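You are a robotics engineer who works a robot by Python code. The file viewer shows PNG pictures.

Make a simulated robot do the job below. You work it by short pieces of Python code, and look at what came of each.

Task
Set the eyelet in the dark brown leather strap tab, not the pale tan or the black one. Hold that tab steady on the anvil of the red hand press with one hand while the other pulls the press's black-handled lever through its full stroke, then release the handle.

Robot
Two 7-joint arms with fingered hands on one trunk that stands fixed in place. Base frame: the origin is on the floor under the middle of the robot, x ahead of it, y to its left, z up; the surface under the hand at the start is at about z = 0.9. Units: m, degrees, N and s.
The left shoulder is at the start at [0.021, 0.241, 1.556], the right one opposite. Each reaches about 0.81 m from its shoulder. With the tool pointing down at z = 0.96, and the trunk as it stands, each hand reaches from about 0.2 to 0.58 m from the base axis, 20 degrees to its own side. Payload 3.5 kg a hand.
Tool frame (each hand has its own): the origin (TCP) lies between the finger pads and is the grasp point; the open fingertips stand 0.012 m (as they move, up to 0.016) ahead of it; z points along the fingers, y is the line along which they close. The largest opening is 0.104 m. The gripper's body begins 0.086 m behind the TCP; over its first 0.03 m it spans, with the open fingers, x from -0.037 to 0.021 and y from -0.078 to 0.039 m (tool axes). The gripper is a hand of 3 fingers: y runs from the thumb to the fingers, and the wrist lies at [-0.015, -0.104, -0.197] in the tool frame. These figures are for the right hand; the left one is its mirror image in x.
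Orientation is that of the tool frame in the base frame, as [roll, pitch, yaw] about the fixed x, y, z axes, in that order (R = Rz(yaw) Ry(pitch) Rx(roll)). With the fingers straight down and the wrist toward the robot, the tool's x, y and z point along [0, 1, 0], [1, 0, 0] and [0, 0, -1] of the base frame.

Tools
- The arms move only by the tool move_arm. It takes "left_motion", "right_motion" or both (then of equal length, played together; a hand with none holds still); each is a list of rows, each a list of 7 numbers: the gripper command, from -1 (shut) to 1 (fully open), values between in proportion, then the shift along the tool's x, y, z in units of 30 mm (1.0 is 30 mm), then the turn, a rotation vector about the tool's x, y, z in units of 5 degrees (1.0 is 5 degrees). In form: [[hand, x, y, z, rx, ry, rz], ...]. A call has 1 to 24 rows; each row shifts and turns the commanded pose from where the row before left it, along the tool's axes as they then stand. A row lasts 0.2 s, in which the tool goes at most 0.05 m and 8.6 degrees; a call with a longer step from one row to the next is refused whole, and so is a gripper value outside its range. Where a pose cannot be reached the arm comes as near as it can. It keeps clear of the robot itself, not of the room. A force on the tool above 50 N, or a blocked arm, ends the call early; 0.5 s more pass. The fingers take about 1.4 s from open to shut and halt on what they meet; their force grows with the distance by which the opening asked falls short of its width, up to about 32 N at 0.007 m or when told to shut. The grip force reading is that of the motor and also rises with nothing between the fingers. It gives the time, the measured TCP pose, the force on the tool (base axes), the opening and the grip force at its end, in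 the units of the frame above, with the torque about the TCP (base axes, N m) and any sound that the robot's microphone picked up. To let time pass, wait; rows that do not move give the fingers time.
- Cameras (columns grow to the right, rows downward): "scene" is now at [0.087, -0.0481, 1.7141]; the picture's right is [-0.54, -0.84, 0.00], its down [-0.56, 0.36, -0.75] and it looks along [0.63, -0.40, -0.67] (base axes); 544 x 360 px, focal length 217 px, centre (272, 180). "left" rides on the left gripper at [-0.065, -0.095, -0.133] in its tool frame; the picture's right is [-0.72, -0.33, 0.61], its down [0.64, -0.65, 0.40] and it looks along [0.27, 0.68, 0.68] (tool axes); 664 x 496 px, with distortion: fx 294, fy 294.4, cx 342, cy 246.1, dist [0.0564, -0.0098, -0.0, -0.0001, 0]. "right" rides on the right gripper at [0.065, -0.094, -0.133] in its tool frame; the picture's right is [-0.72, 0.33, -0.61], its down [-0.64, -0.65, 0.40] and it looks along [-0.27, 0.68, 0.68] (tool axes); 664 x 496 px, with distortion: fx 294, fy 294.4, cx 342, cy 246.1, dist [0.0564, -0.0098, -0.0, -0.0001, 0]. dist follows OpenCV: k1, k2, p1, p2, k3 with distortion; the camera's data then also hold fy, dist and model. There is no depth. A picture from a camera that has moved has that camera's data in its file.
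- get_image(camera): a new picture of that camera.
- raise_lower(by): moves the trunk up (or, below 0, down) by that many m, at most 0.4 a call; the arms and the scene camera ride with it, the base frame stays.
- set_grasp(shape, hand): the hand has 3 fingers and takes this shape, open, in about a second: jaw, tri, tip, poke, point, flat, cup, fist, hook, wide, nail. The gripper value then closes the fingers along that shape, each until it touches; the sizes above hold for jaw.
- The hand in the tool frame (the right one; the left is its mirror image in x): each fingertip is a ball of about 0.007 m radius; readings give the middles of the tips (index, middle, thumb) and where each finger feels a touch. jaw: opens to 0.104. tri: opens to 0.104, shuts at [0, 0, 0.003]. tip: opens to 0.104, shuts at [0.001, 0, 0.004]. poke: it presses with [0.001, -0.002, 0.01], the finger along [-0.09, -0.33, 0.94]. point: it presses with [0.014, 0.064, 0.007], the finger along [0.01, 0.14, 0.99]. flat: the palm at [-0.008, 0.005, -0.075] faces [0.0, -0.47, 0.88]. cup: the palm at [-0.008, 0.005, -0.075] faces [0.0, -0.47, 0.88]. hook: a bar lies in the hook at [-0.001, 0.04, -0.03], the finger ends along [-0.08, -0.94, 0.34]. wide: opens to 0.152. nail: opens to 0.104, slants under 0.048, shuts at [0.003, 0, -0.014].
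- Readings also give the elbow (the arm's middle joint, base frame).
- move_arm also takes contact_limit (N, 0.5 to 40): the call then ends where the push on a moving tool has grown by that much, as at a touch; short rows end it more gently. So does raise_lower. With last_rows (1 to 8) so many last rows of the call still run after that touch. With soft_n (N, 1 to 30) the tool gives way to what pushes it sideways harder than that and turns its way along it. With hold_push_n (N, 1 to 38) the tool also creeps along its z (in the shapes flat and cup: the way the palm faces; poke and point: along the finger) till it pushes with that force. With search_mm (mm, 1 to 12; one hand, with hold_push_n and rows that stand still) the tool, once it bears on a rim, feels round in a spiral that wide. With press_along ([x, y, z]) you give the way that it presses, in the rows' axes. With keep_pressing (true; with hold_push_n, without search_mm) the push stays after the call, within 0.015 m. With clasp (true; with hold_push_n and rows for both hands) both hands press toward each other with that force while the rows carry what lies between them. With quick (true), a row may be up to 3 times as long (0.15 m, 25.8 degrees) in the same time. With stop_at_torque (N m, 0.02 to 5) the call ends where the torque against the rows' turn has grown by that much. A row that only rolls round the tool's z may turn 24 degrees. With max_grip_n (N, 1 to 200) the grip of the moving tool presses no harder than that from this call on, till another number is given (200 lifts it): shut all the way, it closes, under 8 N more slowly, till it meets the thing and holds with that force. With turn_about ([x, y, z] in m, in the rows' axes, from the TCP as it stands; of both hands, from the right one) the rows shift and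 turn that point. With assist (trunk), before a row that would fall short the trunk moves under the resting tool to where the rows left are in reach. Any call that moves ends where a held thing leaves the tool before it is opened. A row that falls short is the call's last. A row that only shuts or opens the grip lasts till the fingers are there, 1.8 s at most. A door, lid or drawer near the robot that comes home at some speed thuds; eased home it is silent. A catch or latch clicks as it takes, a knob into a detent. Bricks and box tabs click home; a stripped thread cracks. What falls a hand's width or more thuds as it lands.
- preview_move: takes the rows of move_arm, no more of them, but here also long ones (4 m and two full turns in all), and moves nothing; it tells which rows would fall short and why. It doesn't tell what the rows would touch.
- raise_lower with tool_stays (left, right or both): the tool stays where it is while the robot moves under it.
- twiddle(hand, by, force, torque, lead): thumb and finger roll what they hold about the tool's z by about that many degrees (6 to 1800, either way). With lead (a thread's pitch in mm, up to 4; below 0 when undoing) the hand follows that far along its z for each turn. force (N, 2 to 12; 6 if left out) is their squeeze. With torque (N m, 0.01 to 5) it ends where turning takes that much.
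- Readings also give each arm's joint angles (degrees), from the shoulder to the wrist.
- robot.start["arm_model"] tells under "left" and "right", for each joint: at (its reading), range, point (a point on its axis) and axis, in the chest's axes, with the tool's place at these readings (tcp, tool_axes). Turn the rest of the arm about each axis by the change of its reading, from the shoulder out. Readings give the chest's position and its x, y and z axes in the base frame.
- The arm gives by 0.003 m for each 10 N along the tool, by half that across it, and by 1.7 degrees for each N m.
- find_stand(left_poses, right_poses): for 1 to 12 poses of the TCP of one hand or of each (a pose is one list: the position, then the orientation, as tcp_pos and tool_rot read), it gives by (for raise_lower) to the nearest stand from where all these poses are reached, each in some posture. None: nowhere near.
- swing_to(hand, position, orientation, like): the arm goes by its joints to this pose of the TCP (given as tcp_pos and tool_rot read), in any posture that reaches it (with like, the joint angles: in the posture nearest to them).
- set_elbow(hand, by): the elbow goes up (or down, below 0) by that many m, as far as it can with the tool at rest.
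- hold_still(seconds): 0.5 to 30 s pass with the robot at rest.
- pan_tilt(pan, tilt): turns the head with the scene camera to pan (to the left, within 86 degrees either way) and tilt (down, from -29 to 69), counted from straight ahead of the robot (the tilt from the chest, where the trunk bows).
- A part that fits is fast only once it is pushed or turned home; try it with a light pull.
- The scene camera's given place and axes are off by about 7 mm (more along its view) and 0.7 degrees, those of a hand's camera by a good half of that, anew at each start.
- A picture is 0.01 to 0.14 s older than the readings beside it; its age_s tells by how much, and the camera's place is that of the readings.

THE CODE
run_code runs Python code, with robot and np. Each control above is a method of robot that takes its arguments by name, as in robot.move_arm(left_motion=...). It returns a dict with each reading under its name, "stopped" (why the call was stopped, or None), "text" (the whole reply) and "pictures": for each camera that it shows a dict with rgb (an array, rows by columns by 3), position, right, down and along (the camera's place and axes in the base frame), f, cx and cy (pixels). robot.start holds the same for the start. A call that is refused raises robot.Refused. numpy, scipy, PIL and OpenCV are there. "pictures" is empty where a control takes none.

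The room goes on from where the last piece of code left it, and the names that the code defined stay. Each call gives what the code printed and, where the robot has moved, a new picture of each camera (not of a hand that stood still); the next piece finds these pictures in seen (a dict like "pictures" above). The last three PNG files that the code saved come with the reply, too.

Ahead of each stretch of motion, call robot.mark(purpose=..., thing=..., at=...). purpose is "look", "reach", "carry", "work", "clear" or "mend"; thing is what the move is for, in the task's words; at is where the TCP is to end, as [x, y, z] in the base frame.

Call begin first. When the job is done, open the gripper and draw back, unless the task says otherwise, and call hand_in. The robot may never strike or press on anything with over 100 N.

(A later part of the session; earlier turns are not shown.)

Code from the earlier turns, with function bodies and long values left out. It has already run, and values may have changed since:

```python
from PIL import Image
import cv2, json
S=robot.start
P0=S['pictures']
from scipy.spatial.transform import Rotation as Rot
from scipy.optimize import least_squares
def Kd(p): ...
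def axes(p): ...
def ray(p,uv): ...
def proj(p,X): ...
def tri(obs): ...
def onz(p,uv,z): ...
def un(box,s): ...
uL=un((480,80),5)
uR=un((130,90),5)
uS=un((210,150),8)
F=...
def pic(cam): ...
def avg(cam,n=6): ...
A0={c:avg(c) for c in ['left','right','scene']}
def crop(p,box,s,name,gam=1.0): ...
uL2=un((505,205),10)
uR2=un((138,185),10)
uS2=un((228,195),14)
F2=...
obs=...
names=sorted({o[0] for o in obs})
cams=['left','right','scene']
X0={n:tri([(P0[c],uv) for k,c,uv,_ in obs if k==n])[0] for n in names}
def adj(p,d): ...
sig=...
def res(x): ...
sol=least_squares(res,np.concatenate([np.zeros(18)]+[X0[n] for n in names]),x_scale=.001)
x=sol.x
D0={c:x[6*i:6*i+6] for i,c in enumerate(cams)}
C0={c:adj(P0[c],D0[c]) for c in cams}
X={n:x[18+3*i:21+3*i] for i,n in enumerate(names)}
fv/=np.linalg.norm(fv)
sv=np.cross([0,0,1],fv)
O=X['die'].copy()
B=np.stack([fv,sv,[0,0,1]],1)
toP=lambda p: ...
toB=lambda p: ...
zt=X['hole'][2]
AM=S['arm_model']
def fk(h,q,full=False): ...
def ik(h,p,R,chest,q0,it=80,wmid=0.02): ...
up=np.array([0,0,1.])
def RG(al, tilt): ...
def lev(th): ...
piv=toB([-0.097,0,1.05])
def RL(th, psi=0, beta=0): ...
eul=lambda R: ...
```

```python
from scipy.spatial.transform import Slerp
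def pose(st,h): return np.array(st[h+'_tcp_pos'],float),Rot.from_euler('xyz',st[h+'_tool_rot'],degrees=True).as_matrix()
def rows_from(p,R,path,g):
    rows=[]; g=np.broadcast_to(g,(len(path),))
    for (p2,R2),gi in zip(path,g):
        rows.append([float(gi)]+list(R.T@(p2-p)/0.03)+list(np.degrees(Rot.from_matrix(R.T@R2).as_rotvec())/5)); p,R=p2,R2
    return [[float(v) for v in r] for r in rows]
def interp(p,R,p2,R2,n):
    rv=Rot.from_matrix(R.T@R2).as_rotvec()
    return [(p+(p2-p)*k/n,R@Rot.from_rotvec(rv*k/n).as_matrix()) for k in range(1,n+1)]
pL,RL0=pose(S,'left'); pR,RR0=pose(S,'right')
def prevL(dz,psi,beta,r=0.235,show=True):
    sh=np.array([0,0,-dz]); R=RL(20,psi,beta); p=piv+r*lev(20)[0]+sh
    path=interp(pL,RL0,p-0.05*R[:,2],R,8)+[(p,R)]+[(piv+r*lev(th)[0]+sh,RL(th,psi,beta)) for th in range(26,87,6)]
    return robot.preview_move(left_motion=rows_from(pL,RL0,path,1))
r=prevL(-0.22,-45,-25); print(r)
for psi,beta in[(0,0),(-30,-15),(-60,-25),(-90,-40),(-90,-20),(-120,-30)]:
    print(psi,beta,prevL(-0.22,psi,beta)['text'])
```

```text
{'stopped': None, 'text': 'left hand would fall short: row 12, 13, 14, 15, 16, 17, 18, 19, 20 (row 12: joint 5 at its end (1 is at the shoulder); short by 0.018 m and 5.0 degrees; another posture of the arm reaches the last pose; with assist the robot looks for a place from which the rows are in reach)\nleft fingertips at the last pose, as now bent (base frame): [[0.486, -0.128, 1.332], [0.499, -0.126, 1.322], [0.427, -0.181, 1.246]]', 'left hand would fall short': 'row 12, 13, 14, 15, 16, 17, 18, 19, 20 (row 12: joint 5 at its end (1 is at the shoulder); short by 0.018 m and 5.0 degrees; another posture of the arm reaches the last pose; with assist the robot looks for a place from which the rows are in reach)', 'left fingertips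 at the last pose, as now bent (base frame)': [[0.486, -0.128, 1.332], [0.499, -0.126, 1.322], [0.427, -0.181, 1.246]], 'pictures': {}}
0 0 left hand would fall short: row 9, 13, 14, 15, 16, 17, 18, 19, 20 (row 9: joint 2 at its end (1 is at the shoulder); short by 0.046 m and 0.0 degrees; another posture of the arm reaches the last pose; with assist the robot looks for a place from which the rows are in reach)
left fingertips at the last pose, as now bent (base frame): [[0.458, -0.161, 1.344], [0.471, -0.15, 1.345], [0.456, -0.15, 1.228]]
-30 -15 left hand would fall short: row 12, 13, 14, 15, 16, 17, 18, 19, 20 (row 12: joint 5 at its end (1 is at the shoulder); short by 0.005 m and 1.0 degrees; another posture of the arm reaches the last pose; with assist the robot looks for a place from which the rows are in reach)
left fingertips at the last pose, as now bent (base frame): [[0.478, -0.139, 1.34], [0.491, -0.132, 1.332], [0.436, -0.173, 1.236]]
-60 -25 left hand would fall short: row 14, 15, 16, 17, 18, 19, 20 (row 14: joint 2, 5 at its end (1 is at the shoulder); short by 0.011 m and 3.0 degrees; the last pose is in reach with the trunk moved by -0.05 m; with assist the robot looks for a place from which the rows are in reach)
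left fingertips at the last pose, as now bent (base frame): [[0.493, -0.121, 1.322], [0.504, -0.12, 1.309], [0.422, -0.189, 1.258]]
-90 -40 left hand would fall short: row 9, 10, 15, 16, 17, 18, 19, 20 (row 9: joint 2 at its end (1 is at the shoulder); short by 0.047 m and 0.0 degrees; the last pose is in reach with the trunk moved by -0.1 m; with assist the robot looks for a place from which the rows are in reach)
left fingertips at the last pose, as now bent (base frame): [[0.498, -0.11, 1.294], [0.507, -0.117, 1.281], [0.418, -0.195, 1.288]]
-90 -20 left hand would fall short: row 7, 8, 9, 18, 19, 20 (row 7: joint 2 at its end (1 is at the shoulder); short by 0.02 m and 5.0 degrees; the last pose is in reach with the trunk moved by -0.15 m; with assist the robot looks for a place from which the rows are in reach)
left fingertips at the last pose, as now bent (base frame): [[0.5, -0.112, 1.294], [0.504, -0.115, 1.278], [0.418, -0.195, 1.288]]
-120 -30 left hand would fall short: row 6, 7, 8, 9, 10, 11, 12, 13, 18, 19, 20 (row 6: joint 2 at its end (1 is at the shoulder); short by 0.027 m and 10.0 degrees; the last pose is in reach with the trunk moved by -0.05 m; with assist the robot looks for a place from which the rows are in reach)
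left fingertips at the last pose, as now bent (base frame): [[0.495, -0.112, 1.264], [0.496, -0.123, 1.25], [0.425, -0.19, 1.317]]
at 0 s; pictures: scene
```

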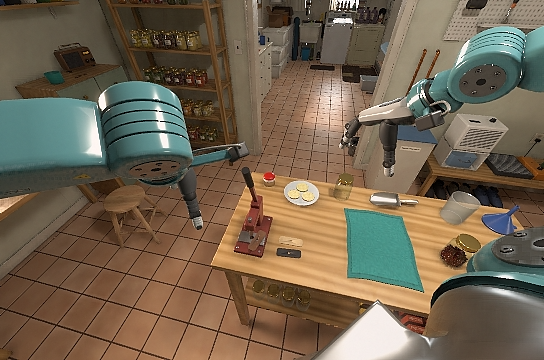

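```python
import time
def rodr(a,t):
    K=np.array([[0,-a[2],a[1]],[a[2],0,-a[0]],[-a[1],a[0],0]]); return np.eye(3)+np.sin(t)*K+(1-np.cos(t))*K@K
_M={h:(np.array(AM[h]['axis'])/np.linalg.norm(AM[h]['axis'],axis=1)[:,None],np.array(AM[h]['point']),np.array(AM[h]['at']),np.array(AM[h]['tcp']),Rot.from_matrix(np.array(AM[h]['tool_axes']).T).as_matrix(),np.array(AM[h]['range'])) for h in AM}
def fk(h,q,full=False):
    A,Pt,at,tcp,T,rg=_M[h]; R=np.eye(3); t=np.zeros(3); pts=[];axs=[]
    for i in range(7):
        pts.append(R@Pt[i]+t);axs.append(R@A[i]); Ri=rodr(A[i],np.radians(q[i]-at[i])); t=t+R@(Pt[i]-Ri@Pt[i]);R=R@Ri
    out=(R@tcp+t,R@T)
    return out+(np.array(pts),np.array(axs)) if full else out
def rv(R): return cv2.Rodrigues(R)[0][:,0]
def ikf(h,p,R,chest,q0,it=30,w=0.0,clip=True):
    rg=_M[h][5];q=np.array(q0,float);pc=np.array(p)-chest
    for k in range(it):
        P,Rr,pts,axs=fk(h,q,True)
        e=np.r_[pc-P,0.25*rv(R@Rr.T)]
        if w==0 and np.linalg.norm(e)<1e-4: break
        J=np.r_[np.cross(axs,P-pts).T,0.25*axs.T]
        Jp=J.T@np.linalg.inv(J@J.T+2e-5*np.eye(6))
        dq=Jp@e
        if w and k<it-3:
            gq=np.exp(-(q-rg[:,0])/12)-np.exp(-(rg[:,1]-q)/12)
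            dq=dq+(np.eye(7)-Jp@J)@(w*gq)
        dq*=min(1,0.4/(np.abs(dq).max()+1e-9)); q=q+np.degrees(dq)
        if clip: q=np.clip(q,rg[:,0],rg[:,1])
    P,Rr,pts,axs=fk(h,q,True)
    return q,np.linalg.norm(np.r_[pc-P,0.25*rv(R@Rr.T)]),pts+chest
marg=lambda h,q:float(min((q-_M[h][5][:,0]).min(),(_M[h][5][:,1]-q).min()))
t0=time.time()
seeds=[[80,0,-60,50,60,-40,40],[80,0,-60,50,-60,40,100],[80,0,-60,50,-110,40,-110],[80,0,-20,50,20,-40,0]]
for dz in(-0.24,):
  ch=np.array([0.0009,0,1.5555+dz])
  for psi,beta in[(0,0),(-20,-15),(-20,-30),(-45,-25),(-45,-40),(-70,-30),(-90,-30),(20,15),(45,25)]:
    for sd in seeds:
        q=sd;out=[];ok=True
        for th in range(20,87,6):
            q,e,pts=ikf('left',piv+0.235*lev(th)[0],RL(th,psi,beta),ch,q,it=40 if th==20 else 8,w=0.25)
            out.append((q,e,pts))
            if e>0.002: ok=False;break
        if ok: print(dz,psi,beta,'m',round(min(marg('left',o[0]) for o in out)),[out[i][0].round().astype(int).tolist() for i in(0,5,-1)],'elb',out[-1][2][3].round(2),'wr',toP(out[-1][2][5]).round(2))
print(time.time()-t0)
```

```text
-0.24 -20 -30 m 6 [[93, -17, -77, 37, 85, -34, 35], [54, 8, -66, 89, -5, -16, 89], [28, -13, -34, 39, -14, 66, 50]] elb [0.18 0.16 1.07] wr [ 0.31 -0.07  0.94]
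-0.24 -20 -30 m 5 [[94, -17, -81, 37, -91, 32, -144], [44, 1, -51, 89, -155, 19, -135], [41, -5, -80, 38, -140, -70, -147]] elb [0.22 0.19 1.09] wr [ 0.31 -0.07  0.94]
-0.24 -20 -30 m 5 [[90, -18, -69, 37, 77, -37, 34], [53, 7, -64, 89, 0, -16, 82], [28, -12, -38, 39, -10, 66, 49]] elb [0.18 0.16 1.07] wr [ 0.31 -0.07  0.94]
-0.24 45 25 m 1 [[99, -22, -83, 35, 91, -36, -43], [64, 8, -78, 96, -11, -28, 24], [14, -15, -29, 58, -31, 55, -27]] elb [0.12 0.15 1.04] wr [ 0.33 -0.02  0.96]
-0.24 45 25 m 1 [[101, -22, -90, 35, -81, 33, 137], [37, -7, -46, 96, -158, 32, 135], [38, 1, -83, 58, -134, -60, 117]] elb [0.21 0.22 1.08] wr [ 0.33 -0.02  0.96]
-0.24 45 25 m 1 [[97, -22, -78, 35, 85, -37, -43], [63, 8, -76, 96, -9, -28, 20], [14, -15, -29, 58, -30, 55, -27]] elb [0.12 0.15 1.04] wr [ 0.33 -0.02  0.96]
1.5750081539154053
at 0 s; pictures: none, as the robot has not moved
```

```python
t0=time.time(); resu=[]
seeds=[[80,0,-60,50,70,-40,40],[80,0,-60,50,-100,40,-130],[80,0,-60,50,-90,40,150],[80,0,-40,50,-60,-30,150]]
for dz in(-0.18,-0.24,-0.30):
  ch=np.array([0.0009,0,1.5555+dz])
  for psi in(-90,-60,-40,-20,0,20,40,60,90):
   for beta in(-60,-45,-30,-15,0,15,30,45,60):
    R=RL(20,psi,beta); w=piv+0.243*lev(20)[0]+R@np.array([0.015,-0.104,-0.197])
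    if np.linalg.norm(w-ch-[0.02,0.24,0])>0.575: continue
    for sd in seeds:
        q=sd;out=[];ok=True
        for th in range(20,87,6):
            q,e,pts=ikf('left',piv+0.243*lev(th)[0],RL(th,psi,beta),ch,q,it=30 if th==20 else 7,w=0.25)
            out.append((q,e,pts))
            if e>0.002: ok=False;break
        if ok:
            Q=np.array([o[0] for o in out])
            resu.append((min(marg('left',o[0]) for o in out),dz,psi,beta,np.abs(np.diff(Q,axis=0)).max(),Q,out[-1][2]))
resu.sort(key=lambda r:-r[0])
for m,dz,psi,beta,st,Q,pts in resu[:45]:
    print(dz,psi,beta,'m',round(m),'step',round(st),[Q[i].round().astype(int).tolist() for i in(0,5,-1)],'wr',toP(pts[5]).round(2))
print(time.time()-t0)
```

```text
-0.3 60 45 m 8 step 31 [[101, -13, -84, 52, 81, -25, -48], [55, 6, -66, 98, -16, -19, -6], [20, -15, -34, 54, -22, 65, -53]] wr [ 0.31 -0.03  0.91]
-0.24 -20 -30 m 7 step 37 [[98, -16, -89, 38, 98, -30, 37], [57, 10, -69, 91, -11, -18, 99], [24, -14, -28, 43, -22, 65, 54]] wr [ 0.32 -0.07  0.94]
-0.3 60 45 m 7 step 21 [[118, -16, -117, 52, -44, 8, 112], [106, 1, -123, 98, -42, -54, 79], [57, -5, -115, 54, -104, -84, 90]] wr [ 0.31 -0.03  0.91]
-0.24 -20 -30 m 6 step 24 [[93, -17, -75, 38, 83, -35, 37], [55, 9, -66, 91, -4, -18, 89], [25, -12, -32, 43, -17, 64, 52]] wr [ 0.32 -0.07  0.94]
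-0.18 60 30 m 6 step 42 [[93, -17, -89, 41, -73, 28, 110], [45, 6, -62, 90, -148, 13, 127], [39, -13, -94, 20, -139, -81, 119]] wr [ 0.33 -0.05  0.95]
-0.24 60 45 m 5 step 35 [[90, -12, -79, 57, -117, 26, 136], [35, -3, -51, 93, -150, 12, 105], [40, -17, -89, 18, -138, -89, 109]] wr [ 0.31 -0.03  0.91]
-0.24 60 45 m 5 step 35 [[91, -12, -81, 57, -116, 25, 137], [35, -3, -51, 93, -150, 12, 105], [40, -17, -89, 18, -138, -89, 109]] wr [ 0.31 -0.03  0.91]
-0.18 60 30 m 5 step 34 [[89, -18, -79, 41, -86, 33, 112], [45, 6, -62, 90, -148, 13, 127], [39, -13, -94, 20, -139, -81, 119]] wr [ 0.33 -0.05  0.95]
-0.18 60 30 m 5 step 34 [[89, -18, -79, 41, 94, -33, -68], [50, 8, -70, 90, 7, -11, -21], [32, -15, -50, 20, -5, 79, -53]] wr [ 0.33 -0.05  0.95]
-0.3 40 45 m 5 step 20 [[105, -18, -89, 53, 48, -36, 0], [77, 3, -92, 99, -32, -56, 46], [47, -7, -101, 56, -105, -83, 95]] wr [0.31 0.03 0.91]
-0.3 60 45 m 4 step 28 [[100, -13, -82, 52, -102, 27, 131], [40, -5, -48, 98, -155, 21, 114], [41, -2, -83, 54, -138, -69, 99]] wr [ 0.31 -0.03  0.91]
-0.24 40 45 m 4 step 30 [[97, -17, -90, 58, 35, -36, 8], [66, 3, -91, 94, -45, -51, 47], [39, -19, -99, 25, -112, -90, 111]] wr [0.31 0.03 0.91]
-0.24 40 45 m 4 step 30 [[105, -18, -102, 58, 39, -32, 19], [73, 2, -98, 94, -42, -57, 53], [40, -19, -104, 25, -108, -91, 110]] wr [0.31 0.03 0.91]
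-0.3 40 45 m 4 step 26 [[113, -19, -101, 53, 55, -30, 9], [84, 2, -99, 99, -31, -60, 53], [49, -7, -105, 56, -100, -85, 94]] wr [0.31 0.03 0.91]
-0.24 40 30 m 4 step 30 [[99, -19, -85, 46, 70, -35, -19], [65, 7, -82, 98, -24, -38, 37], [38, -1, -88, 56, -125, -68, 112]] wr [ 0.33 -0.    0.94]
-0.18 40 30 m 4 step 46 [[92, -18, -87, 49, 59, -32, -12], [52, 6, -77, 93, -35, -30, 35], [35, -19, -90, 13, -130, -86, 130]] wr [ 0.33 -0.    0.94]
-0.24 60 30 m 3 step 36 [[98, -20, -83, 35, -73, 36, 109], [51, 5, -60, 95, -151, 21, 135], [41, 3, -87, 56, -139, -62, 109]] wr [ 0.33 -0.05  0.95]
-0.3 -40 -45 m 3 step 23 [[92, -10, -74, 56, 50, -33, 91], [49, 4, -59, 93, -28, -21, 124], [28, -20, -26, 36, -14, 73, 69]] wr [ 0.29 -0.05  0.9 ]
-0.3 -40 -45 m 3 step 23 [[93, -10, -76, 56, 51, -32, 92], [49, 4, -60, 93, -30, -21, 126], [28, -20, -26, 36, -14, 73, 70]] wr [ 0.29 -0.05  0.9 ]
-0.24 60 30 m 3 step 28 [[96, -20, -77, 35, -80, 38, 110], [51, 5, -60, 95, -151, 21, 135], [41, 3, -87, 56, -139, -62, 109]] wr [ 0.33 -0.05  0.95]
-0.24 60 30 m 3 step 27 [[96, -20, -76, 35, 99, -38, -70], [60, 9, -72, 95, 9, -17, -14], [22, -6, -46, 56, -13, 57, -46]] wr [ 0.33 -0.05  0.95]
-0.24 -20 -30 m 3 step 27 [[94, -16, -79, 38, -94, 34, -143], [44, 3, -52, 91, -158, 20, -131], [39, -2, -77, 43, -142, -68, -148]] wr [ 0.32 -0.07  0.94]
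-0.24 60 45 m 2 step 35 [[96, -11, -88, 57, 68, -21, -38], [44, 3, -62, 93, -21, -11, -12], [32, -21, -35, 18, -15, 86, -62]] wr [ 0.31 -0.03  0.91]
-0.3 40 30 m 0 step 30 [[106, -23, -83, 36, 82, -38, -29], [79, 8, -86, 101, -14, -43, 41], [43, 5, -89, 73, -115, -60, 102]] wr [ 0.33 -0.    0.94]
11.778977155685425
at 0 s; pictures: none, as the robot has not moved
```

```python
def cam_of(h,p,R):
    p0,R0=pose(S,h); c=P0[h]; q={k:v for k,v in c.items() if k!='rgb'}
    T=R@R0.T; q['position']=p+T@(c['position']-p0)
    for k in('right','down','along'): q[k]=T@c[k]
    return q
die=toB([0,0,0.95])
for psi,beta in[(-20,-30),(-30,-35),(60,45),(60,35),(75,45),(90,50)]:
    print('==',psi,beta)
    for th in(20,80):
        R=RL(th,psi,beta); p=piv+0.24*lev(th)[0]; c=cam_of('left',p,R)
        print(th,'cam',toP(c['position']).round(3),'wrist',toP(p+R@[0.015,-0.104,-0.197]).round(3),'thumbroot',toP(p+R@[0,-0.06,-0.1]).round(3),'die px',proj(c,die)[0].round())
    R=RL(20,psi,beta); p=piv+0.24*lev(20)[0]
    for back in([0.1,0,0.0],[0.15,-0.05,-0.03]):
        pw=p+B@np.array(back); c=cam_of('left',pw,R); print('  wait',back,toP(c['position']).round(3),proj(c,die)[0].round(),proj(c,p)[0].round())
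for tl in (25,40):
    R,a=RG(-17,tl); print(tl,robot.find_stand(left_poses=[list(toB([0.044,0.014,0.955]))+list(eul(R))])['text'])
R=RL(20,0,0); print(robot.find_stand(left_poses=[list(piv+0.24*lev(20)[0])+list(eul(R))])['text'])
print(robot.find_stand(left_poses=[list(toB([0.0,-0.04,0.955]))+[180,0,45]])['text'])
```

```text
== -20 -30
20 cam [0.122 0.023 1.384] wrist [ 0.169 -0.069  1.382] thumbroot [ 0.084 -0.026  1.332] die px [398. 581.]
80 cam [0.301 0.023 1.027] wrist [ 0.324 -0.069  0.986] thumbroot [ 0.237 -0.026  1.034] die px [388. 581.]
  wait [0.1, 0, 0.0] [0.222 0.023 1.384] [390. 464.] [355. 233.]
  wait [0.15, -0.05, -0.03] [ 0.272 -0.027  1.354] [421. 410.] [404. 177.]
== -30 -35
20 cam [0.123 0.027 1.382] wrist [ 0.181 -0.056  1.367] thumbroot [ 0.089 -0.02   1.325] die px [351. 591.]
80 cam [0.3   0.027 1.026] wrist [ 0.316 -0.056  0.968] thumbroot [ 0.234 -0.02   1.026] die px [338. 587.]
  wait [0.1, 0, 0.0] [0.223 0.027 1.382] [365. 473.] [371. 237.]
  wait [0.15, -0.05, -0.03] [ 0.273 -0.023  1.352] [406. 427.] [430. 190.]
== 60 45
20 cam [ 0.16  -0.011  1.263] wrist [ 0.19  -0.026  1.36 ] thumbroot [ 0.095 -0.017  1.311] die px [1012.  129.]
80 cam [ 0.216 -0.011  0.934] wrist [ 0.315 -0.026  0.957] thumbroot [ 0.225 -0.017  1.014] die px [857. 165.]
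  wait [0.1, 0, 0.0] [ 0.26  -0.011  1.263] [771. 205.] [359. 310.]
  wait [0.15, -0.05, -0.03] [ 0.31  -0.061  1.233] [638. 187.] [324. 274.]
== 60 35
20 cam [ 0.16  -0.016  1.288] wrist [ 0.174 -0.04   1.388] thumbroot [ 0.088 -0.023  1.325] die px [904. 215.]
80 cam [ 0.238 -0.016  0.947] wrist [ 0.331 -0.04   0.984] thumbroot [ 0.234 -0.023  1.027] die px [791. 224.]
  wait [0.1, 0, 0.0] [ 0.26  -0.016  1.288] [701. 259.] [343. 317.]
  wait [0.15, -0.05, -0.03] [ 0.31  -0.066  1.258] [596. 232.] [308. 279.]
== 75 45
20 cam [ 0.152 -0.054  1.266] wrist [ 0.178 -0.067  1.365] thumbroot [ 0.088 -0.04   1.313] die px [958.  77.]
80 cam [ 0.215 -0.054  0.942] wrist [ 0.313 -0.067  0.969] thumbroot [ 0.224 -0.04   1.021] die px [787. 105.]
  wait [0.1, 0, 0.0] [ 0.252 -0.054  1.266] [762. 196.] [367. 338.]
  wait [0.15, -0.05, -0.03] [ 0.302 -0.104  1.236] [628. 200.] [331. 311.]
== 90 50
20 cam [ 0.133 -0.094  1.26 ] wrist [ 0.165 -0.104  1.357] thumbroot [ 0.079 -0.06   1.31 ] die px [924.  -8.]
80 cam [ 0.2   -0.094  0.956] wrist [ 0.3   -0.104  0.977] thumbroot [ 0.216 -0.06   1.027] die px [721.  37.]
  wait [0.1, 0, 0.0] [ 0.233 -0.094  1.26 ] [787. 155.] [388. 361.]
  wait [0.15, -0.05, -0.03] [ 0.283 -0.144  1.23 ] [645. 190.] [353. 345.]
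25 by: None
40 by: -0.5
by: None
by: None
at 0 s; pictures: scene
```

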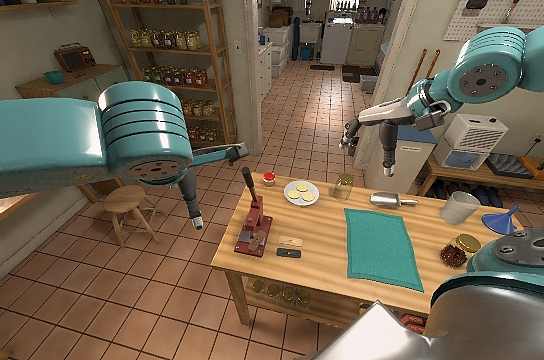

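```python
DZ=-0.24; ch=np.array([0.0009,0,1.5555+DZ]); PSI,BETA=-24,-32
qg,e,_=ikf('left',piv+0.24*lev(20)[0],RL(20,PSI,BETA),ch,[93,-17,-75,38,83,-35,37],it=30,w=0.25); print(qg.round(),e)
for thh,yaw,pp in[(0,0,[0.11,-0.06,1.24]),(0,10,[0.11,-0.06,1.24]),(0,20,[0.11,-0.06,1.24]),(-5,15,[0.12,-0.05,1.23]),(10,15,[0.13,-0.07,1.24])]:
    R=Rot.from_euler('z',yaw,degrees=True).as_matrix()@RL(thh,PSI,BETA); p=toB(pp); c=cam_of('left',p,R)
    q,e,pts=ikf('left',p,R,ch,qg,it=12,w=0.1)
    print(thh,yaw,pp,q.round(),round(e,4),'cam',toP(c['position']).round(3),'die',proj(c,die)[0].round(),'handle',proj(c,piv+0.25*lev(20)[0])[0].round())
Rw=Rot.from_euler('z',15,degrees=True).as_matrix()@RL(0,PSI,BETA); pw=toB([0.12,-0.06,1.24])
qw,e,_=ikf('left',pw,Rw,ch,qg,it=12,w=0.1)
q0=np.array(AM['left']['at']); ch0=np.array([0.0009,0,1.5555])
for u in np.linspace(0,1,9):
    P,R=fk('left',q0+(qw-q0)*u); print(round(u,2),(P+ch0).round(3),R[:,2].round(2))
sh=np.array([0,0,-DZ]); TAU=35
R,a=RG(-17,TAU); p=toB([0.008,0.025,0.955])+0.036*a+sh
path=interp(pR,RR0,p-0.05*R[:,2],R,8)+[(p,R)]
for u in np.linspace(0.1,1,10):
    R,a=RG(-17+92*u,TAU); path.append((toB([0.008*(1-u),0.025*(1-u),0.955])+0.036*a+sh,R))
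print(robot.preview_move(right_motion=rows_from(pR,RR0,path,1))['text'])
```

```text
[ 95. -15. -83.  43.  82. -30.  49.] 1.92869389408246e-11
0 0 [0.11, -0.06, 1.24] [ 99.   8. -87.  72.  89. -50.  57.] 0.0 cam [ 0.202 -0.036  1.388] die [418. 346.] handle [436. 125.]
0 10 [0.11, -0.06, 1.24] [102.   9. -90.  78.  79. -51.  77.] 0.0 cam [ 0.197 -0.02   1.388] die [431. 355.] handle [470. 129.]
0 20 [0.11, -0.06, 1.24] [104.   7. -93.  82.  71. -55.  95.] 0.0 cam [ 0.188 -0.006  1.388] die [444. 366.] handle [505. 138.]
-5 15 [0.12, -0.05, 1.23] [103.   7. -92.  79.  79. -56.  85.] 0.0 cam [ 0.19  -0.006  1.385] die [430. 330.] handle [480.  98.]
10 15 [0.13, -0.07, 1.24] [102.  17. -94.  95.  56. -48. 101.] 0.0 cam [ 0.236 -0.016  1.37 ] die [452. 390.] handle [495. 144.]
0.0 [ 0.405 -0.063  1.411] [ 0. -0. -1.]
0.12 [ 0.333 -0.124  1.403] [-0.39 -0.43 -0.81]
0.25 [ 0.287 -0.184  1.45 ] [-0.47 -0.8  -0.37]
0.38 [ 0.295 -0.229  1.521] [-0.16 -0.99  0.03]
0.5 [ 0.351 -0.247  1.579] [ 0.33 -0.94  0.1 ]
0.62 [ 0.428 -0.237  1.599] [ 0.65 -0.74 -0.17]
0.75 [ 0.493 -0.205  1.578] [ 0.61 -0.55 -0.57]
0.88 [ 0.524 -0.164  1.531] [ 0.3  -0.48 -0.83]
1.0 [ 0.513 -0.121  1.48 ] [-0.05 -0.53 -0.85]
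every row is in reach
right fingertips at the last pose, as now bent (base frame): [[0.492, -0.218, 1.189], [0.504, -0.21, 1.198], [0.555, -0.317, 1.194]]
at 0 s; pictures: scene
```

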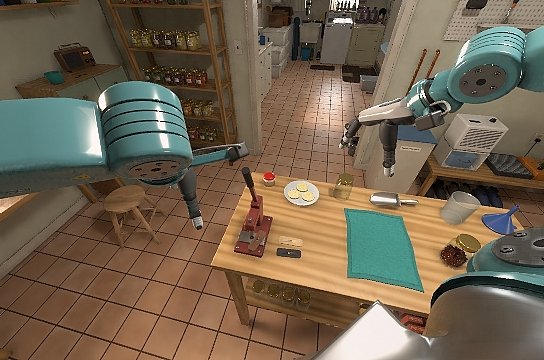

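```python
Rw=Rot.from_euler('z',12,degrees=True).as_matrix()@RL(0,PSI,BETA); pw=toB([0.14,-0.08,1.18])
qw,e,_=ikf('left',pw,Rw,ch,qg,it=14,w=0.1); c=cam_of('left',pw,Rw)
print(qw.round(),e,toP(c['position']),proj(c,die),proj(c,piv+0.25*lev(20)[0]))
robot.mark(purpose="reach",thing="the press's black-handled lever",at=[float(v) for v in pw])
st=robot.swing_to(hand='left',position=[float(v) for v in pw+sh],orientation=[float(v) for v in eul(Rw)],like=[float(v) for v in qw])
print(st['text'])
if st['stopped'] is None:
    st=robot.raise_lower(by=DZ); print(st['text'])
```

```text
[ 98.  16. -96.  89.  69. -46.  87.] 3.4583269010671523e-16 [ 0.2251 -0.0371  1.328 ] [[454.8395 320.1382]] [[540.2473  -3.9108]]
t: 4.6
left_tcp_pos: [0.5119, -0.0926, 1.4196]
left_tool_rot: [180.0, 32.1, 81.2]
left_wrist_force: [1.0, -0.2, 0.2]
left_moment: [0.01, -0.02, 0.02]
left_width: 0.1035
left_grip_force: 0.1
left_shape: jaw
left_fingertips: [[-0.0056, 0.0584, 0.0034], [0.011, 0.0587, 0.004], [-0.0003, -0.0588, 0.0021]]
left_joint angles: [94.3, 16.2, -91.7, 89.1, 66.1, -49.3, 85.6]
left_elbow: [0.3168, 0.295, 1.5786]
right_tcp_pos: [0.303, -0.4183, 1.4359]
right_tool_rot: [180.0, 0.0, 90.0]
right_wrist_force: [-0.2, -1.0, 0.5]
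right_moment: [-0.03, -0.03, 0.03]
right_width: 0.1035
right_grip_force: 0.0
right_shape: jaw
right_fingertips: [[0.006, 0.0583, 0.0031], [-0.0114, 0.0587, 0.0037], [-0.0002, -0.0598, 0.0016]]
right_joint angles: [36.6, 128.7, -39.7, 135.8, 97.2, -36.8, 27.8]
right_elbow: [-0.0666, -0.4859, 1.7155]
trunk travel left (down, up): [-0.65, 0.104]
chest position: [-0.0005, 0.0, 1.5586]
chest axes: [[1.0, 0.0, -0.0022], [0.0, 1.0, 0.0], [0.0022, 0.0, 1.0]]
head pan, tilt: [-32.4, 41.8]
t: 8.2
left_tcp_pos: [0.5115, -0.093, 1.1802]
left_tool_rot: [179.7, 32.0, 80.9]
left_wrist_force: [-0.6, -0.9, -0.2]
left_moment: [-0.01, -0.02, 0.02]
left_width: 0.1035
left_grip_force: 0.0
left_shape: jaw
left_fingertips: [[-0.0056, 0.0584, 0.0034], [0.011, 0.0587, 0.004], [-0.0003, -0.0588, 0.0021]]
left_joint angles: [73.3, 11.1, -59.5, 94.2, 48.3, -73.9, 72.9]
left_elbow: [0.3275, 0.2734, 1.2261]
right_tcp_pos: [0.3041, -0.419, 1.1969]
right_tool_rot: [179.9, 0.0, 90.0]
right_wrist_force: [-0.4, -0.4, 0.2]
right_moment: [0.03, 0.01, 0.01]
right_width: 0.1035
right_grip_force: 0.2
right_shape: jaw
right_fingertips: [[0.006, 0.0583, 0.0031], [-0.0114, 0.0587, 0.0037], [-0.0002, -0.0598, 0.0016]]
right_joint angles: [48.9, 129.2, -44.7, 138.1, 98.3, -41.1, 25.3]
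right_elbow: [-0.0687, -0.491, 1.4506]
trunk travel left (down, up): [-0.41, 0.344]
chest position: [0.0205, 0.0005, 1.3157]
chest axes: [[0.9984, 0.0, -0.0565], [0.0, 1.0, 0.0], [0.0565, 0.0, 0.9984]]
head pan, tilt: [-32.4, 41.8]
at 8 s; pictures: scene, right, left
```

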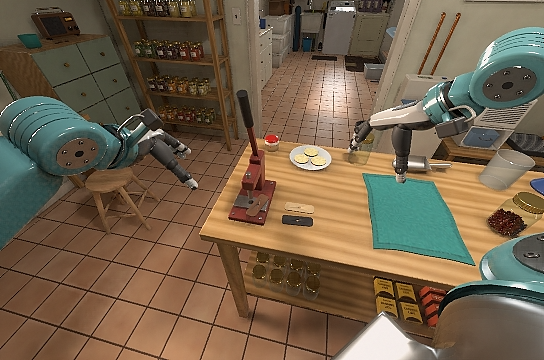

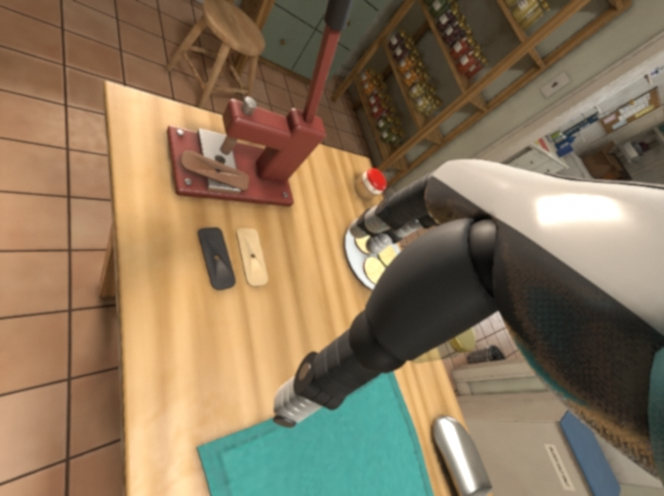

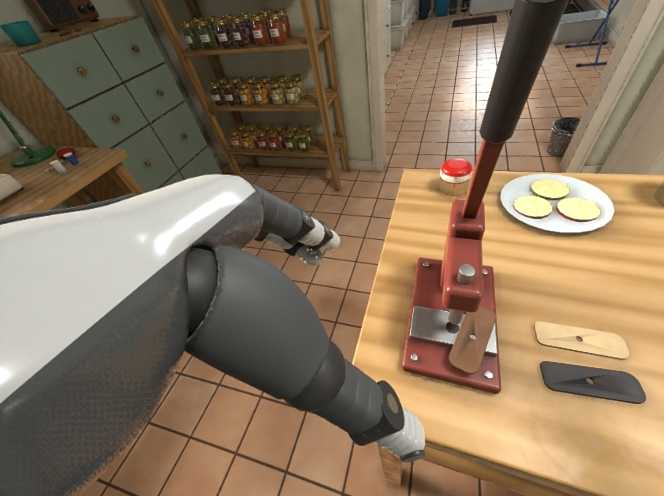

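```python
A1={c:avg(c,8) for c in ['left','right','scene']}
st1=st
crop(A1['left'],(395,250,515,400),8,'l.png')
crop(A1['right'],(158,85,338,215),6,'r.png')
crop(A1['scene'],(215,82,325,232),7,'s.png')
```

```text
at 8 s; pictures: l.png, r.png, s.png
```

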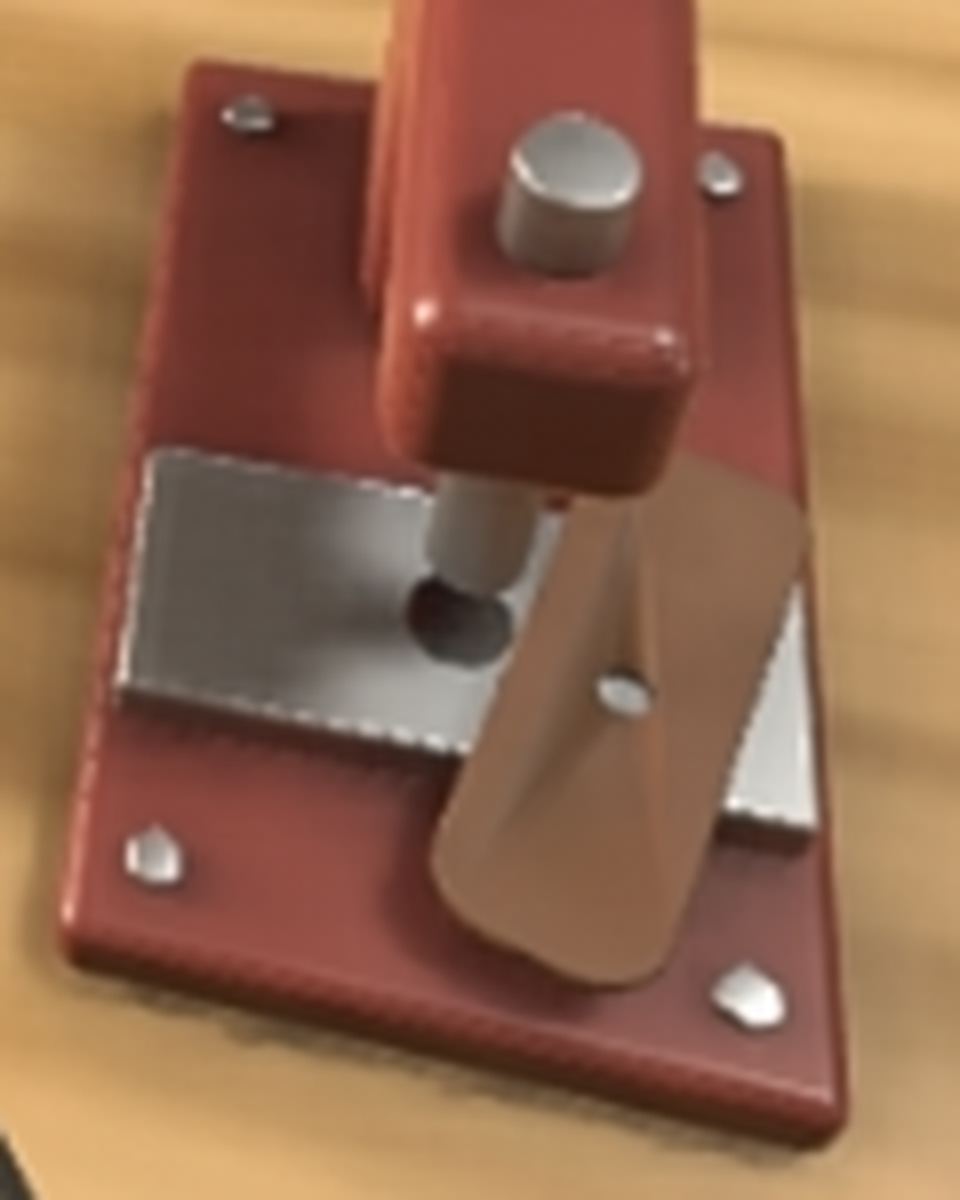

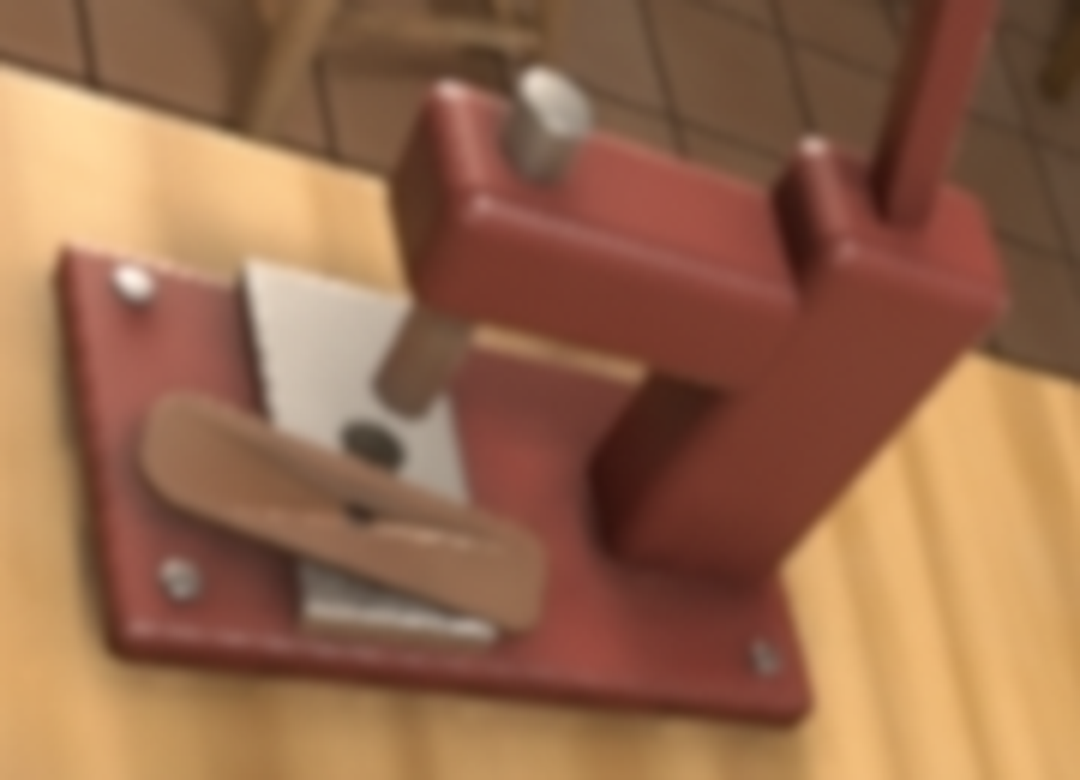

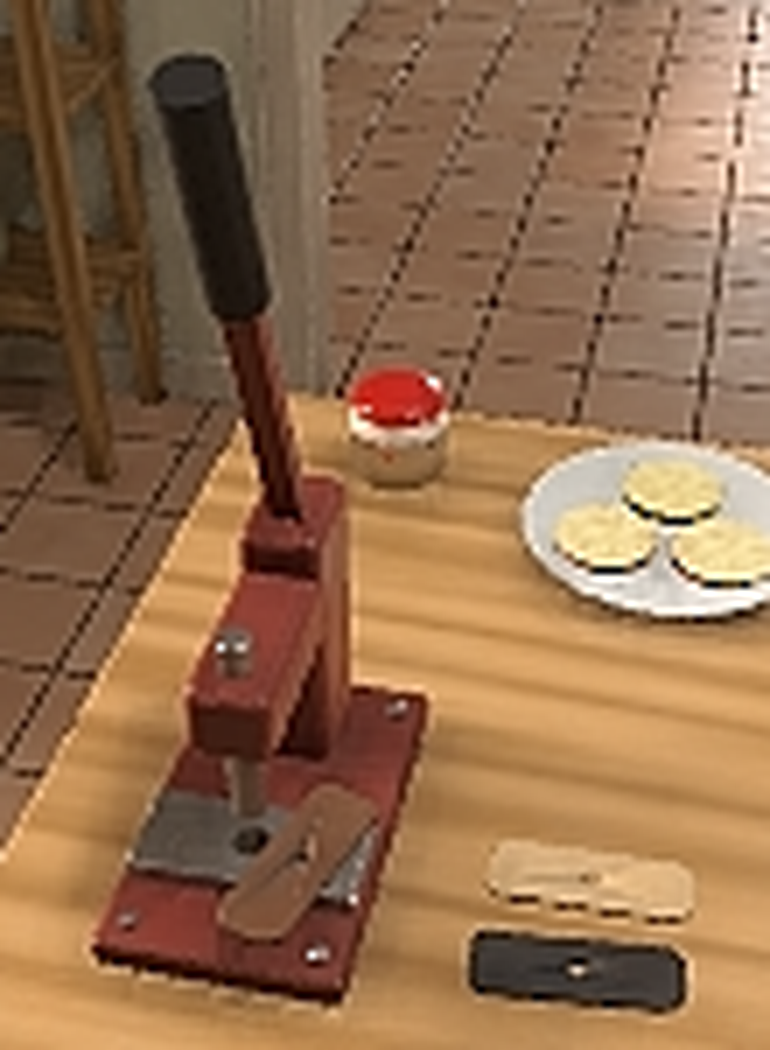

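```python
uL3=un((395,250),8);uR3=un((158,85),6);uS3=un((215,82),7)
V={('left',0):P0['left'],('right',0):P0['right'],('scene',0):P0['scene'],('left',1):A1['left'],('right',1):A1['right'],('scene',1):A1['scene']}
OB=[(k,(c,0),uv,s) for k,c,uv,s in obs if not k.startswith('base') and k!='tc']
N1={'boltFR':((750,997),(180,579),(317,953)),'boltFL':((154,857),(133,285),(127,918)),'boltBR':((718,176),(765,657),(398,707)),
'ramtop':((576,160),(555,100),(233,643)),'die':((460,622),(372,446),(252,840)),'hole':((626,689),(361,513),(305,852)),
'anvFL':((118,686),(245,260),(133,862)),'anvFR':((817,828),(305,615),(352,902)),'anvBR':(None,(497,628),None),
'leverbase':(None,(908,212),(285,512)),'handtop':(None,None,(189,80)),'handbot':(None,None,(245,305)),'bh':(None,None,(578,968)),'th':(None,None,(591,876))}
for k,t in N1.items():
    for c,u,q in zip(cams,(uL3,uR3,uS3),t):
        if q: OB.append((k,(c,1),u(*q),1.0 if k[:3] in('anv','lev','han') else .5))
OB+=[('bh',('left',1),(590,380.5),.7),('th',('left',1),(581,339),.7)]
def bundle(OB,V,Xinit):
    nm=sorted({o[0] for o in OB}); vs=sorted(V)
    def unpack(x):
        D={c:x[6*i:6*i+6] for i,c in enumerate(cams)}
        E={v:x[18+6*i:24+6*i] for i,v in enumerate(vs)}; o=18+6*len(vs)
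        return D,E,{n:x[o+3*i:o+3*i+3] for i,n in enumerate(nm)}
    def res(x):
        D,E,X=unpack(x); C={v:adj(V[v],D[v[0]]+E[v]) for v in vs}
        r=[(proj(C[v],X[k])[0]-uv)/s for k,v,uv,s in OB]+[D[c]/sig[c] for c in cams]+[E[v]/([.0004]*3+[np.radians(.08)]*3) for v in vs]
        r+=[np.array([X['boltFR'][2]-X['boltFL'][2],X['boltFR'][2]-X['boltBR'][2],X['bh'][2]-X['th'][2],X['anvFL'][2]-X['anvFR'][2],X['anvBR'][2]-X['anvFR'][2]])/.0004,(X['die'][:2]-X['ramtop'][:2])/.0004]
        return np.concatenate(r)
    sol=least_squares(res,np.concatenate([np.zeros(18+6*len(vs))]+[Xinit[n] for n in nm]),x_scale=.001,loss='soft_l1')
    D,E,X=unpack(sol.x); return D,E,X,sol
D,E,X,sol=bundle(OB,V,X); print(sol.cost)
for c in cams: print(c,D[c][:3],np.degrees(D[c][3:]))
def setframe():
    global fv,sv,O,B
    f1=X['boltFR']-X['boltBR']; f2=np.cross(X['boltFR']-X['boltFL'],up); fv=f1+f2*0.5; fv[2]=0; fv/=np.linalg.norm(fv); sv=np.cross(up,fv)
    O=X['die'].copy();O[2]=0;B=np.stack([fv,sv,up],1); print(fv,O)
setframe()
for n in sorted(X): print(n,toP(X[n]))
CL=adj(A1['left'],D['left']+E[('left',1)]); zt=X['hole'][2]
for q in [(550,535),(445,815),(800,565),(672,945),(490,940),(570,980),(690,455),(780,490)]:
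    print(q,toP(onz(CL,uL3(*q),zt)))
```

```text
20.168440059162393
left [-0.0002 -0.001   0.0045] [0.1234 0.0712 0.0042]
right [-0.0012  0.0012 -0.0002] [-0.1991 -0.4203 -0.3415]
scene [-0.0001  0.     -0.0004] [-0.4873  0.1297  0.2334]
[-0.7077  0.7066  0.    ] [ 0.5593 -0.2482  0.    ]
anvBR [-0.0251  0.0537  0.9316]
anvFL [ 0.0238 -0.0543  0.9316]
anvFR [0.0233 0.0543 0.9315]
bh [0.0197 0.1595 0.9072]
boltBR [-0.1153  0.0445  0.9244]
boltFL [ 0.0493 -0.0454  0.9243]
boltFR [0.0494 0.0446 0.9244]
die [0.    0.    0.934]
handbot [-0.0407  0.0033  1.1938]
handtop [-0.0053  0.0033  1.2914]
hole [0.0082 0.0256 0.9377]
leverbase [-0.0907 -0.0003  1.0612]
ramtop [0.     0.0001 1.0598]
th [-0.0352  0.1603  0.9073]
(550, 535) [-0.0177  0.0135  0.9377]
(445, 815) [ 0.0374 -0.0013  0.9377]
(800, 565) [-0.0207  0.0525  0.9377]
(672, 945) [0.0501 0.0317 0.9377]
(490, 940) [0.056  0.006  0.9377]
(570, 980) [0.0592 0.0174 0.9377]
(690, 455) [-0.0391  0.036   0.9377]
(780, 490) [-0.035   0.05    0.9377]
at 8 s; pictures: none, as the robot has not moved
```

```python
def ease(n):
    u=np.arange(1,n+1)/n; return 0.5*u+0.5*(3*u**2-2*u**3)
def bez(p,R,p2,R2,n,via=None):
    r=Rot.from_matrix(R.T@R2).as_rotvec(); via=(p+p2)/2 if via is None else via
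    return [((1-u)**2*p+2*u*(1-u)*via+u*u*p2,R@Rot.from_rotvec(r*u).as_matrix()) for u in ease(n)]
def show(st,h):
    p,R=pose(st,h); print(h,'t',st['t'],'stopped',st['stopped'],'P',toP(p),'rot',st[h+'_tool_rot'],'F',st[h+'_wrist_force'],'M',st[h+'_moment'],'w',st[h+'_width'],'grip',st[h+'_grip_force'],'q',st[h+'_joint angles'])
    print('   tips',[toP(p+R@np.array(t)).round(4).tolist() for t in st[h+'_fingertips']], st[h+'_fingertips'])
AL=-15.7; TAU=35; AG=0.036
Rg,a=RG(AL,TAU); pg=toB([0.0082,0.0256,0.940])+AG*a; ppre=pg-0.04*Rg[:,2]
robot.mark(purpose="reach",thing="the dark brown leather strap tab",at=[float(v) for v in pg])
st=robot.set_grasp(shape='tip',hand='right'); show(st,'right')
p,R=pose(st,'right'); n=14
path=bez(p,R,ppre,Rg,n,via=toB([0.11,0.07,1.06]))
rows=rows_from(p,R,path,np.linspace(1,0.15,n))
pv=robot.preview_move(right_motion=rows); print(pv['text'])
if 'every row' in pv['text']:
    st=robot.move_arm(right_motion=rows); show(st,'right'); print(st['text'])
```

```text
right t 9.1 stopped None P [0.0617 0.3022 1.1971] rot [180.0, 0.0, 90.0] F [0.6, 0.3, 0.3] M [0.01, 0.0, -0.01] w 0.1033 grip 0.0 q [48.9, 129.2, -44.8, 138.2, 98.3, -41.0, 25.2]
   tips [[0.0219, 0.2606, 1.1937], [0.0575, 0.3117, 1.2427], [0.1039, 0.3446, 1.1955]] [[0.0013, 0.0575, 0.0034], [-0.0097, -0.0038, -0.0456], [-0.0002, -0.0598, 0.0016]]
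right hand would fall short: row 4 (row 4: joint 4 at its end (1 is at the shoulder); short by 0.036 m and 4.0 degrees; another posture of the arm reaches the last pose; with assist the robot looks for a place from which the rows are in reach)
right fingertips at the last pose, as now bent (base frame): [[0.558, -0.181, 0.969], [0.494, -0.194, 1.015], [0.456, -0.239, 0.97]]
at 9 s; pictures: scene
```

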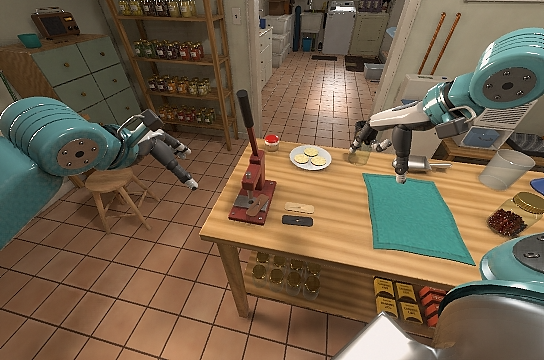

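```python
def bez(p,R,p2,R2,n,via=None,pw_=1.0):
    r=Rot.from_matrix(R.T@R2).as_rotvec(); via=(p+p2)/2 if via is None else via
    return [((1-u)**2*p+2*u*(1-u)*via+u*u*p2,R@Rot.from_rotvec(r*u**pw_).as_matrix()) for u in ease(n)]
p,R=pose(st,'right'); n=14; good=None
for via,pw_ in[([0.075,0.07,1.06],1.2),([0.06,0.07,1.07],1.4),([0.05,0.06,1.1],1.5)]:
    path=bez(p,R,ppre,Rg,n,via=toB(via),pw_=pw_)
    rows=rows_from(p,R,path,np.linspace(1,0.15,n))
    pv=robot.preview_move(right_motion=rows); print(via,pv['text'])
    if 'every row' in pv['text']: good=rows; break
for (pp,RR),g in zip(path,np.linspace(1,0.15,n)):
    print(toP(pp).round(3),'finger',toP(pp+RR@[0,0.008+0.026*(g+1),0]).round(3),'knuckle',toP(pp+RR@[-0.028,0.05,-0.06]).round(3))
```

```text
[0.075, 0.07, 1.06] every row is in reach
right fingertips at the last pose, as now bent (base frame): [[0.558, -0.181, 0.969], [0.494, -0.194, 1.015], [0.456, -0.239, 0.97]]
[0.063 0.283 1.185] finger [0.021 0.24  1.186] knuckle [0.009 0.266 1.246]
[0.064 0.258 1.17 ] finger [0.024 0.215 1.171] knuckle [0.011 0.239 1.232]
[0.065 0.23  1.153] finger [0.028 0.188 1.154] knuckle [0.015 0.209 1.216]
[0.067 0.2   1.134] finger [0.032 0.158 1.135] knuckle [0.019 0.176 1.198]
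[0.068 0.17  1.113] finger [0.035 0.127 1.115] knuckle [0.024 0.143 1.179]
[0.069 0.14  1.093] finger [0.039 0.098 1.095] knuckle [0.029 0.11  1.159]
[0.069 0.113 1.072] finger [0.043 0.071 1.074] knuckle [0.034 0.079 1.14 ]
[0.069 0.088 1.053] finger [0.046 0.046 1.055] knuckle [0.039 0.051 1.121]
[0.069 0.067 1.035] finger [0.048 0.025 1.036] knuckle [0.044 0.026 1.103]
[0.068 0.049 1.018] finger [0.05  0.008 1.019] knuckle [0.049 0.005 1.086]
[0.068 0.034 1.003] finger [ 0.052 -0.006  1.004] knuckle [ 0.053 -0.012  1.07 ]
[0.067 0.023 0.991] finger [ 0.053 -0.016  0.991] knuckle [ 0.057 -0.025  1.057]
[0.066 0.015 0.98 ] finger [ 0.054 -0.023  0.981] knuckle [ 0.06  -0.035  1.046]
[0.065 0.01  0.973] finger [ 0.055 -0.027  0.973] knuckle [ 0.062 -0.042  1.038]
at 9 s; pictures: scene
```

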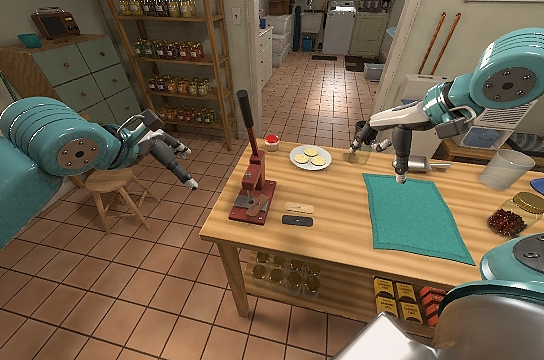

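```python
st=robot.move_arm(right_motion=good); show(st,'right'); print(st['right_elbow'],st['chest position'])
A2={c:avg(c,8) for c in ['left','right']}; st2=st
crop(A2['right'],(200,150,480,400),4,'r.png')
crop(A2['left'],(395,250,565,420),6,'l.png')
```

```text
right t 12.5 stopped None P [0.0645 0.0078 0.9735] rot [-180.0, 35.2, 119.2] F [-0.5, -0.1, 0.6] M [0.0, 0.0, -0.01] w 0.0619 grip 0.1 q [40.8, 36.7, -58.4, 111.8, 5.4, -80.0, 19.1]
   tips [[0.0515, -0.028, 0.9698], [0.0852, 0.0068, 1.0176], [0.0731, 0.0444, 0.9703]] [[-0.0001, 0.0379, 0.0046], [-0.0089, -0.0047, -0.0477], [0.0005, -0.0376, 0.0036]]
[0.2075, -0.4022, 1.1154] [0.0211, 0.0006, 1.3114]
at 12 s; pictures: scene, right, r.png, l.png
```

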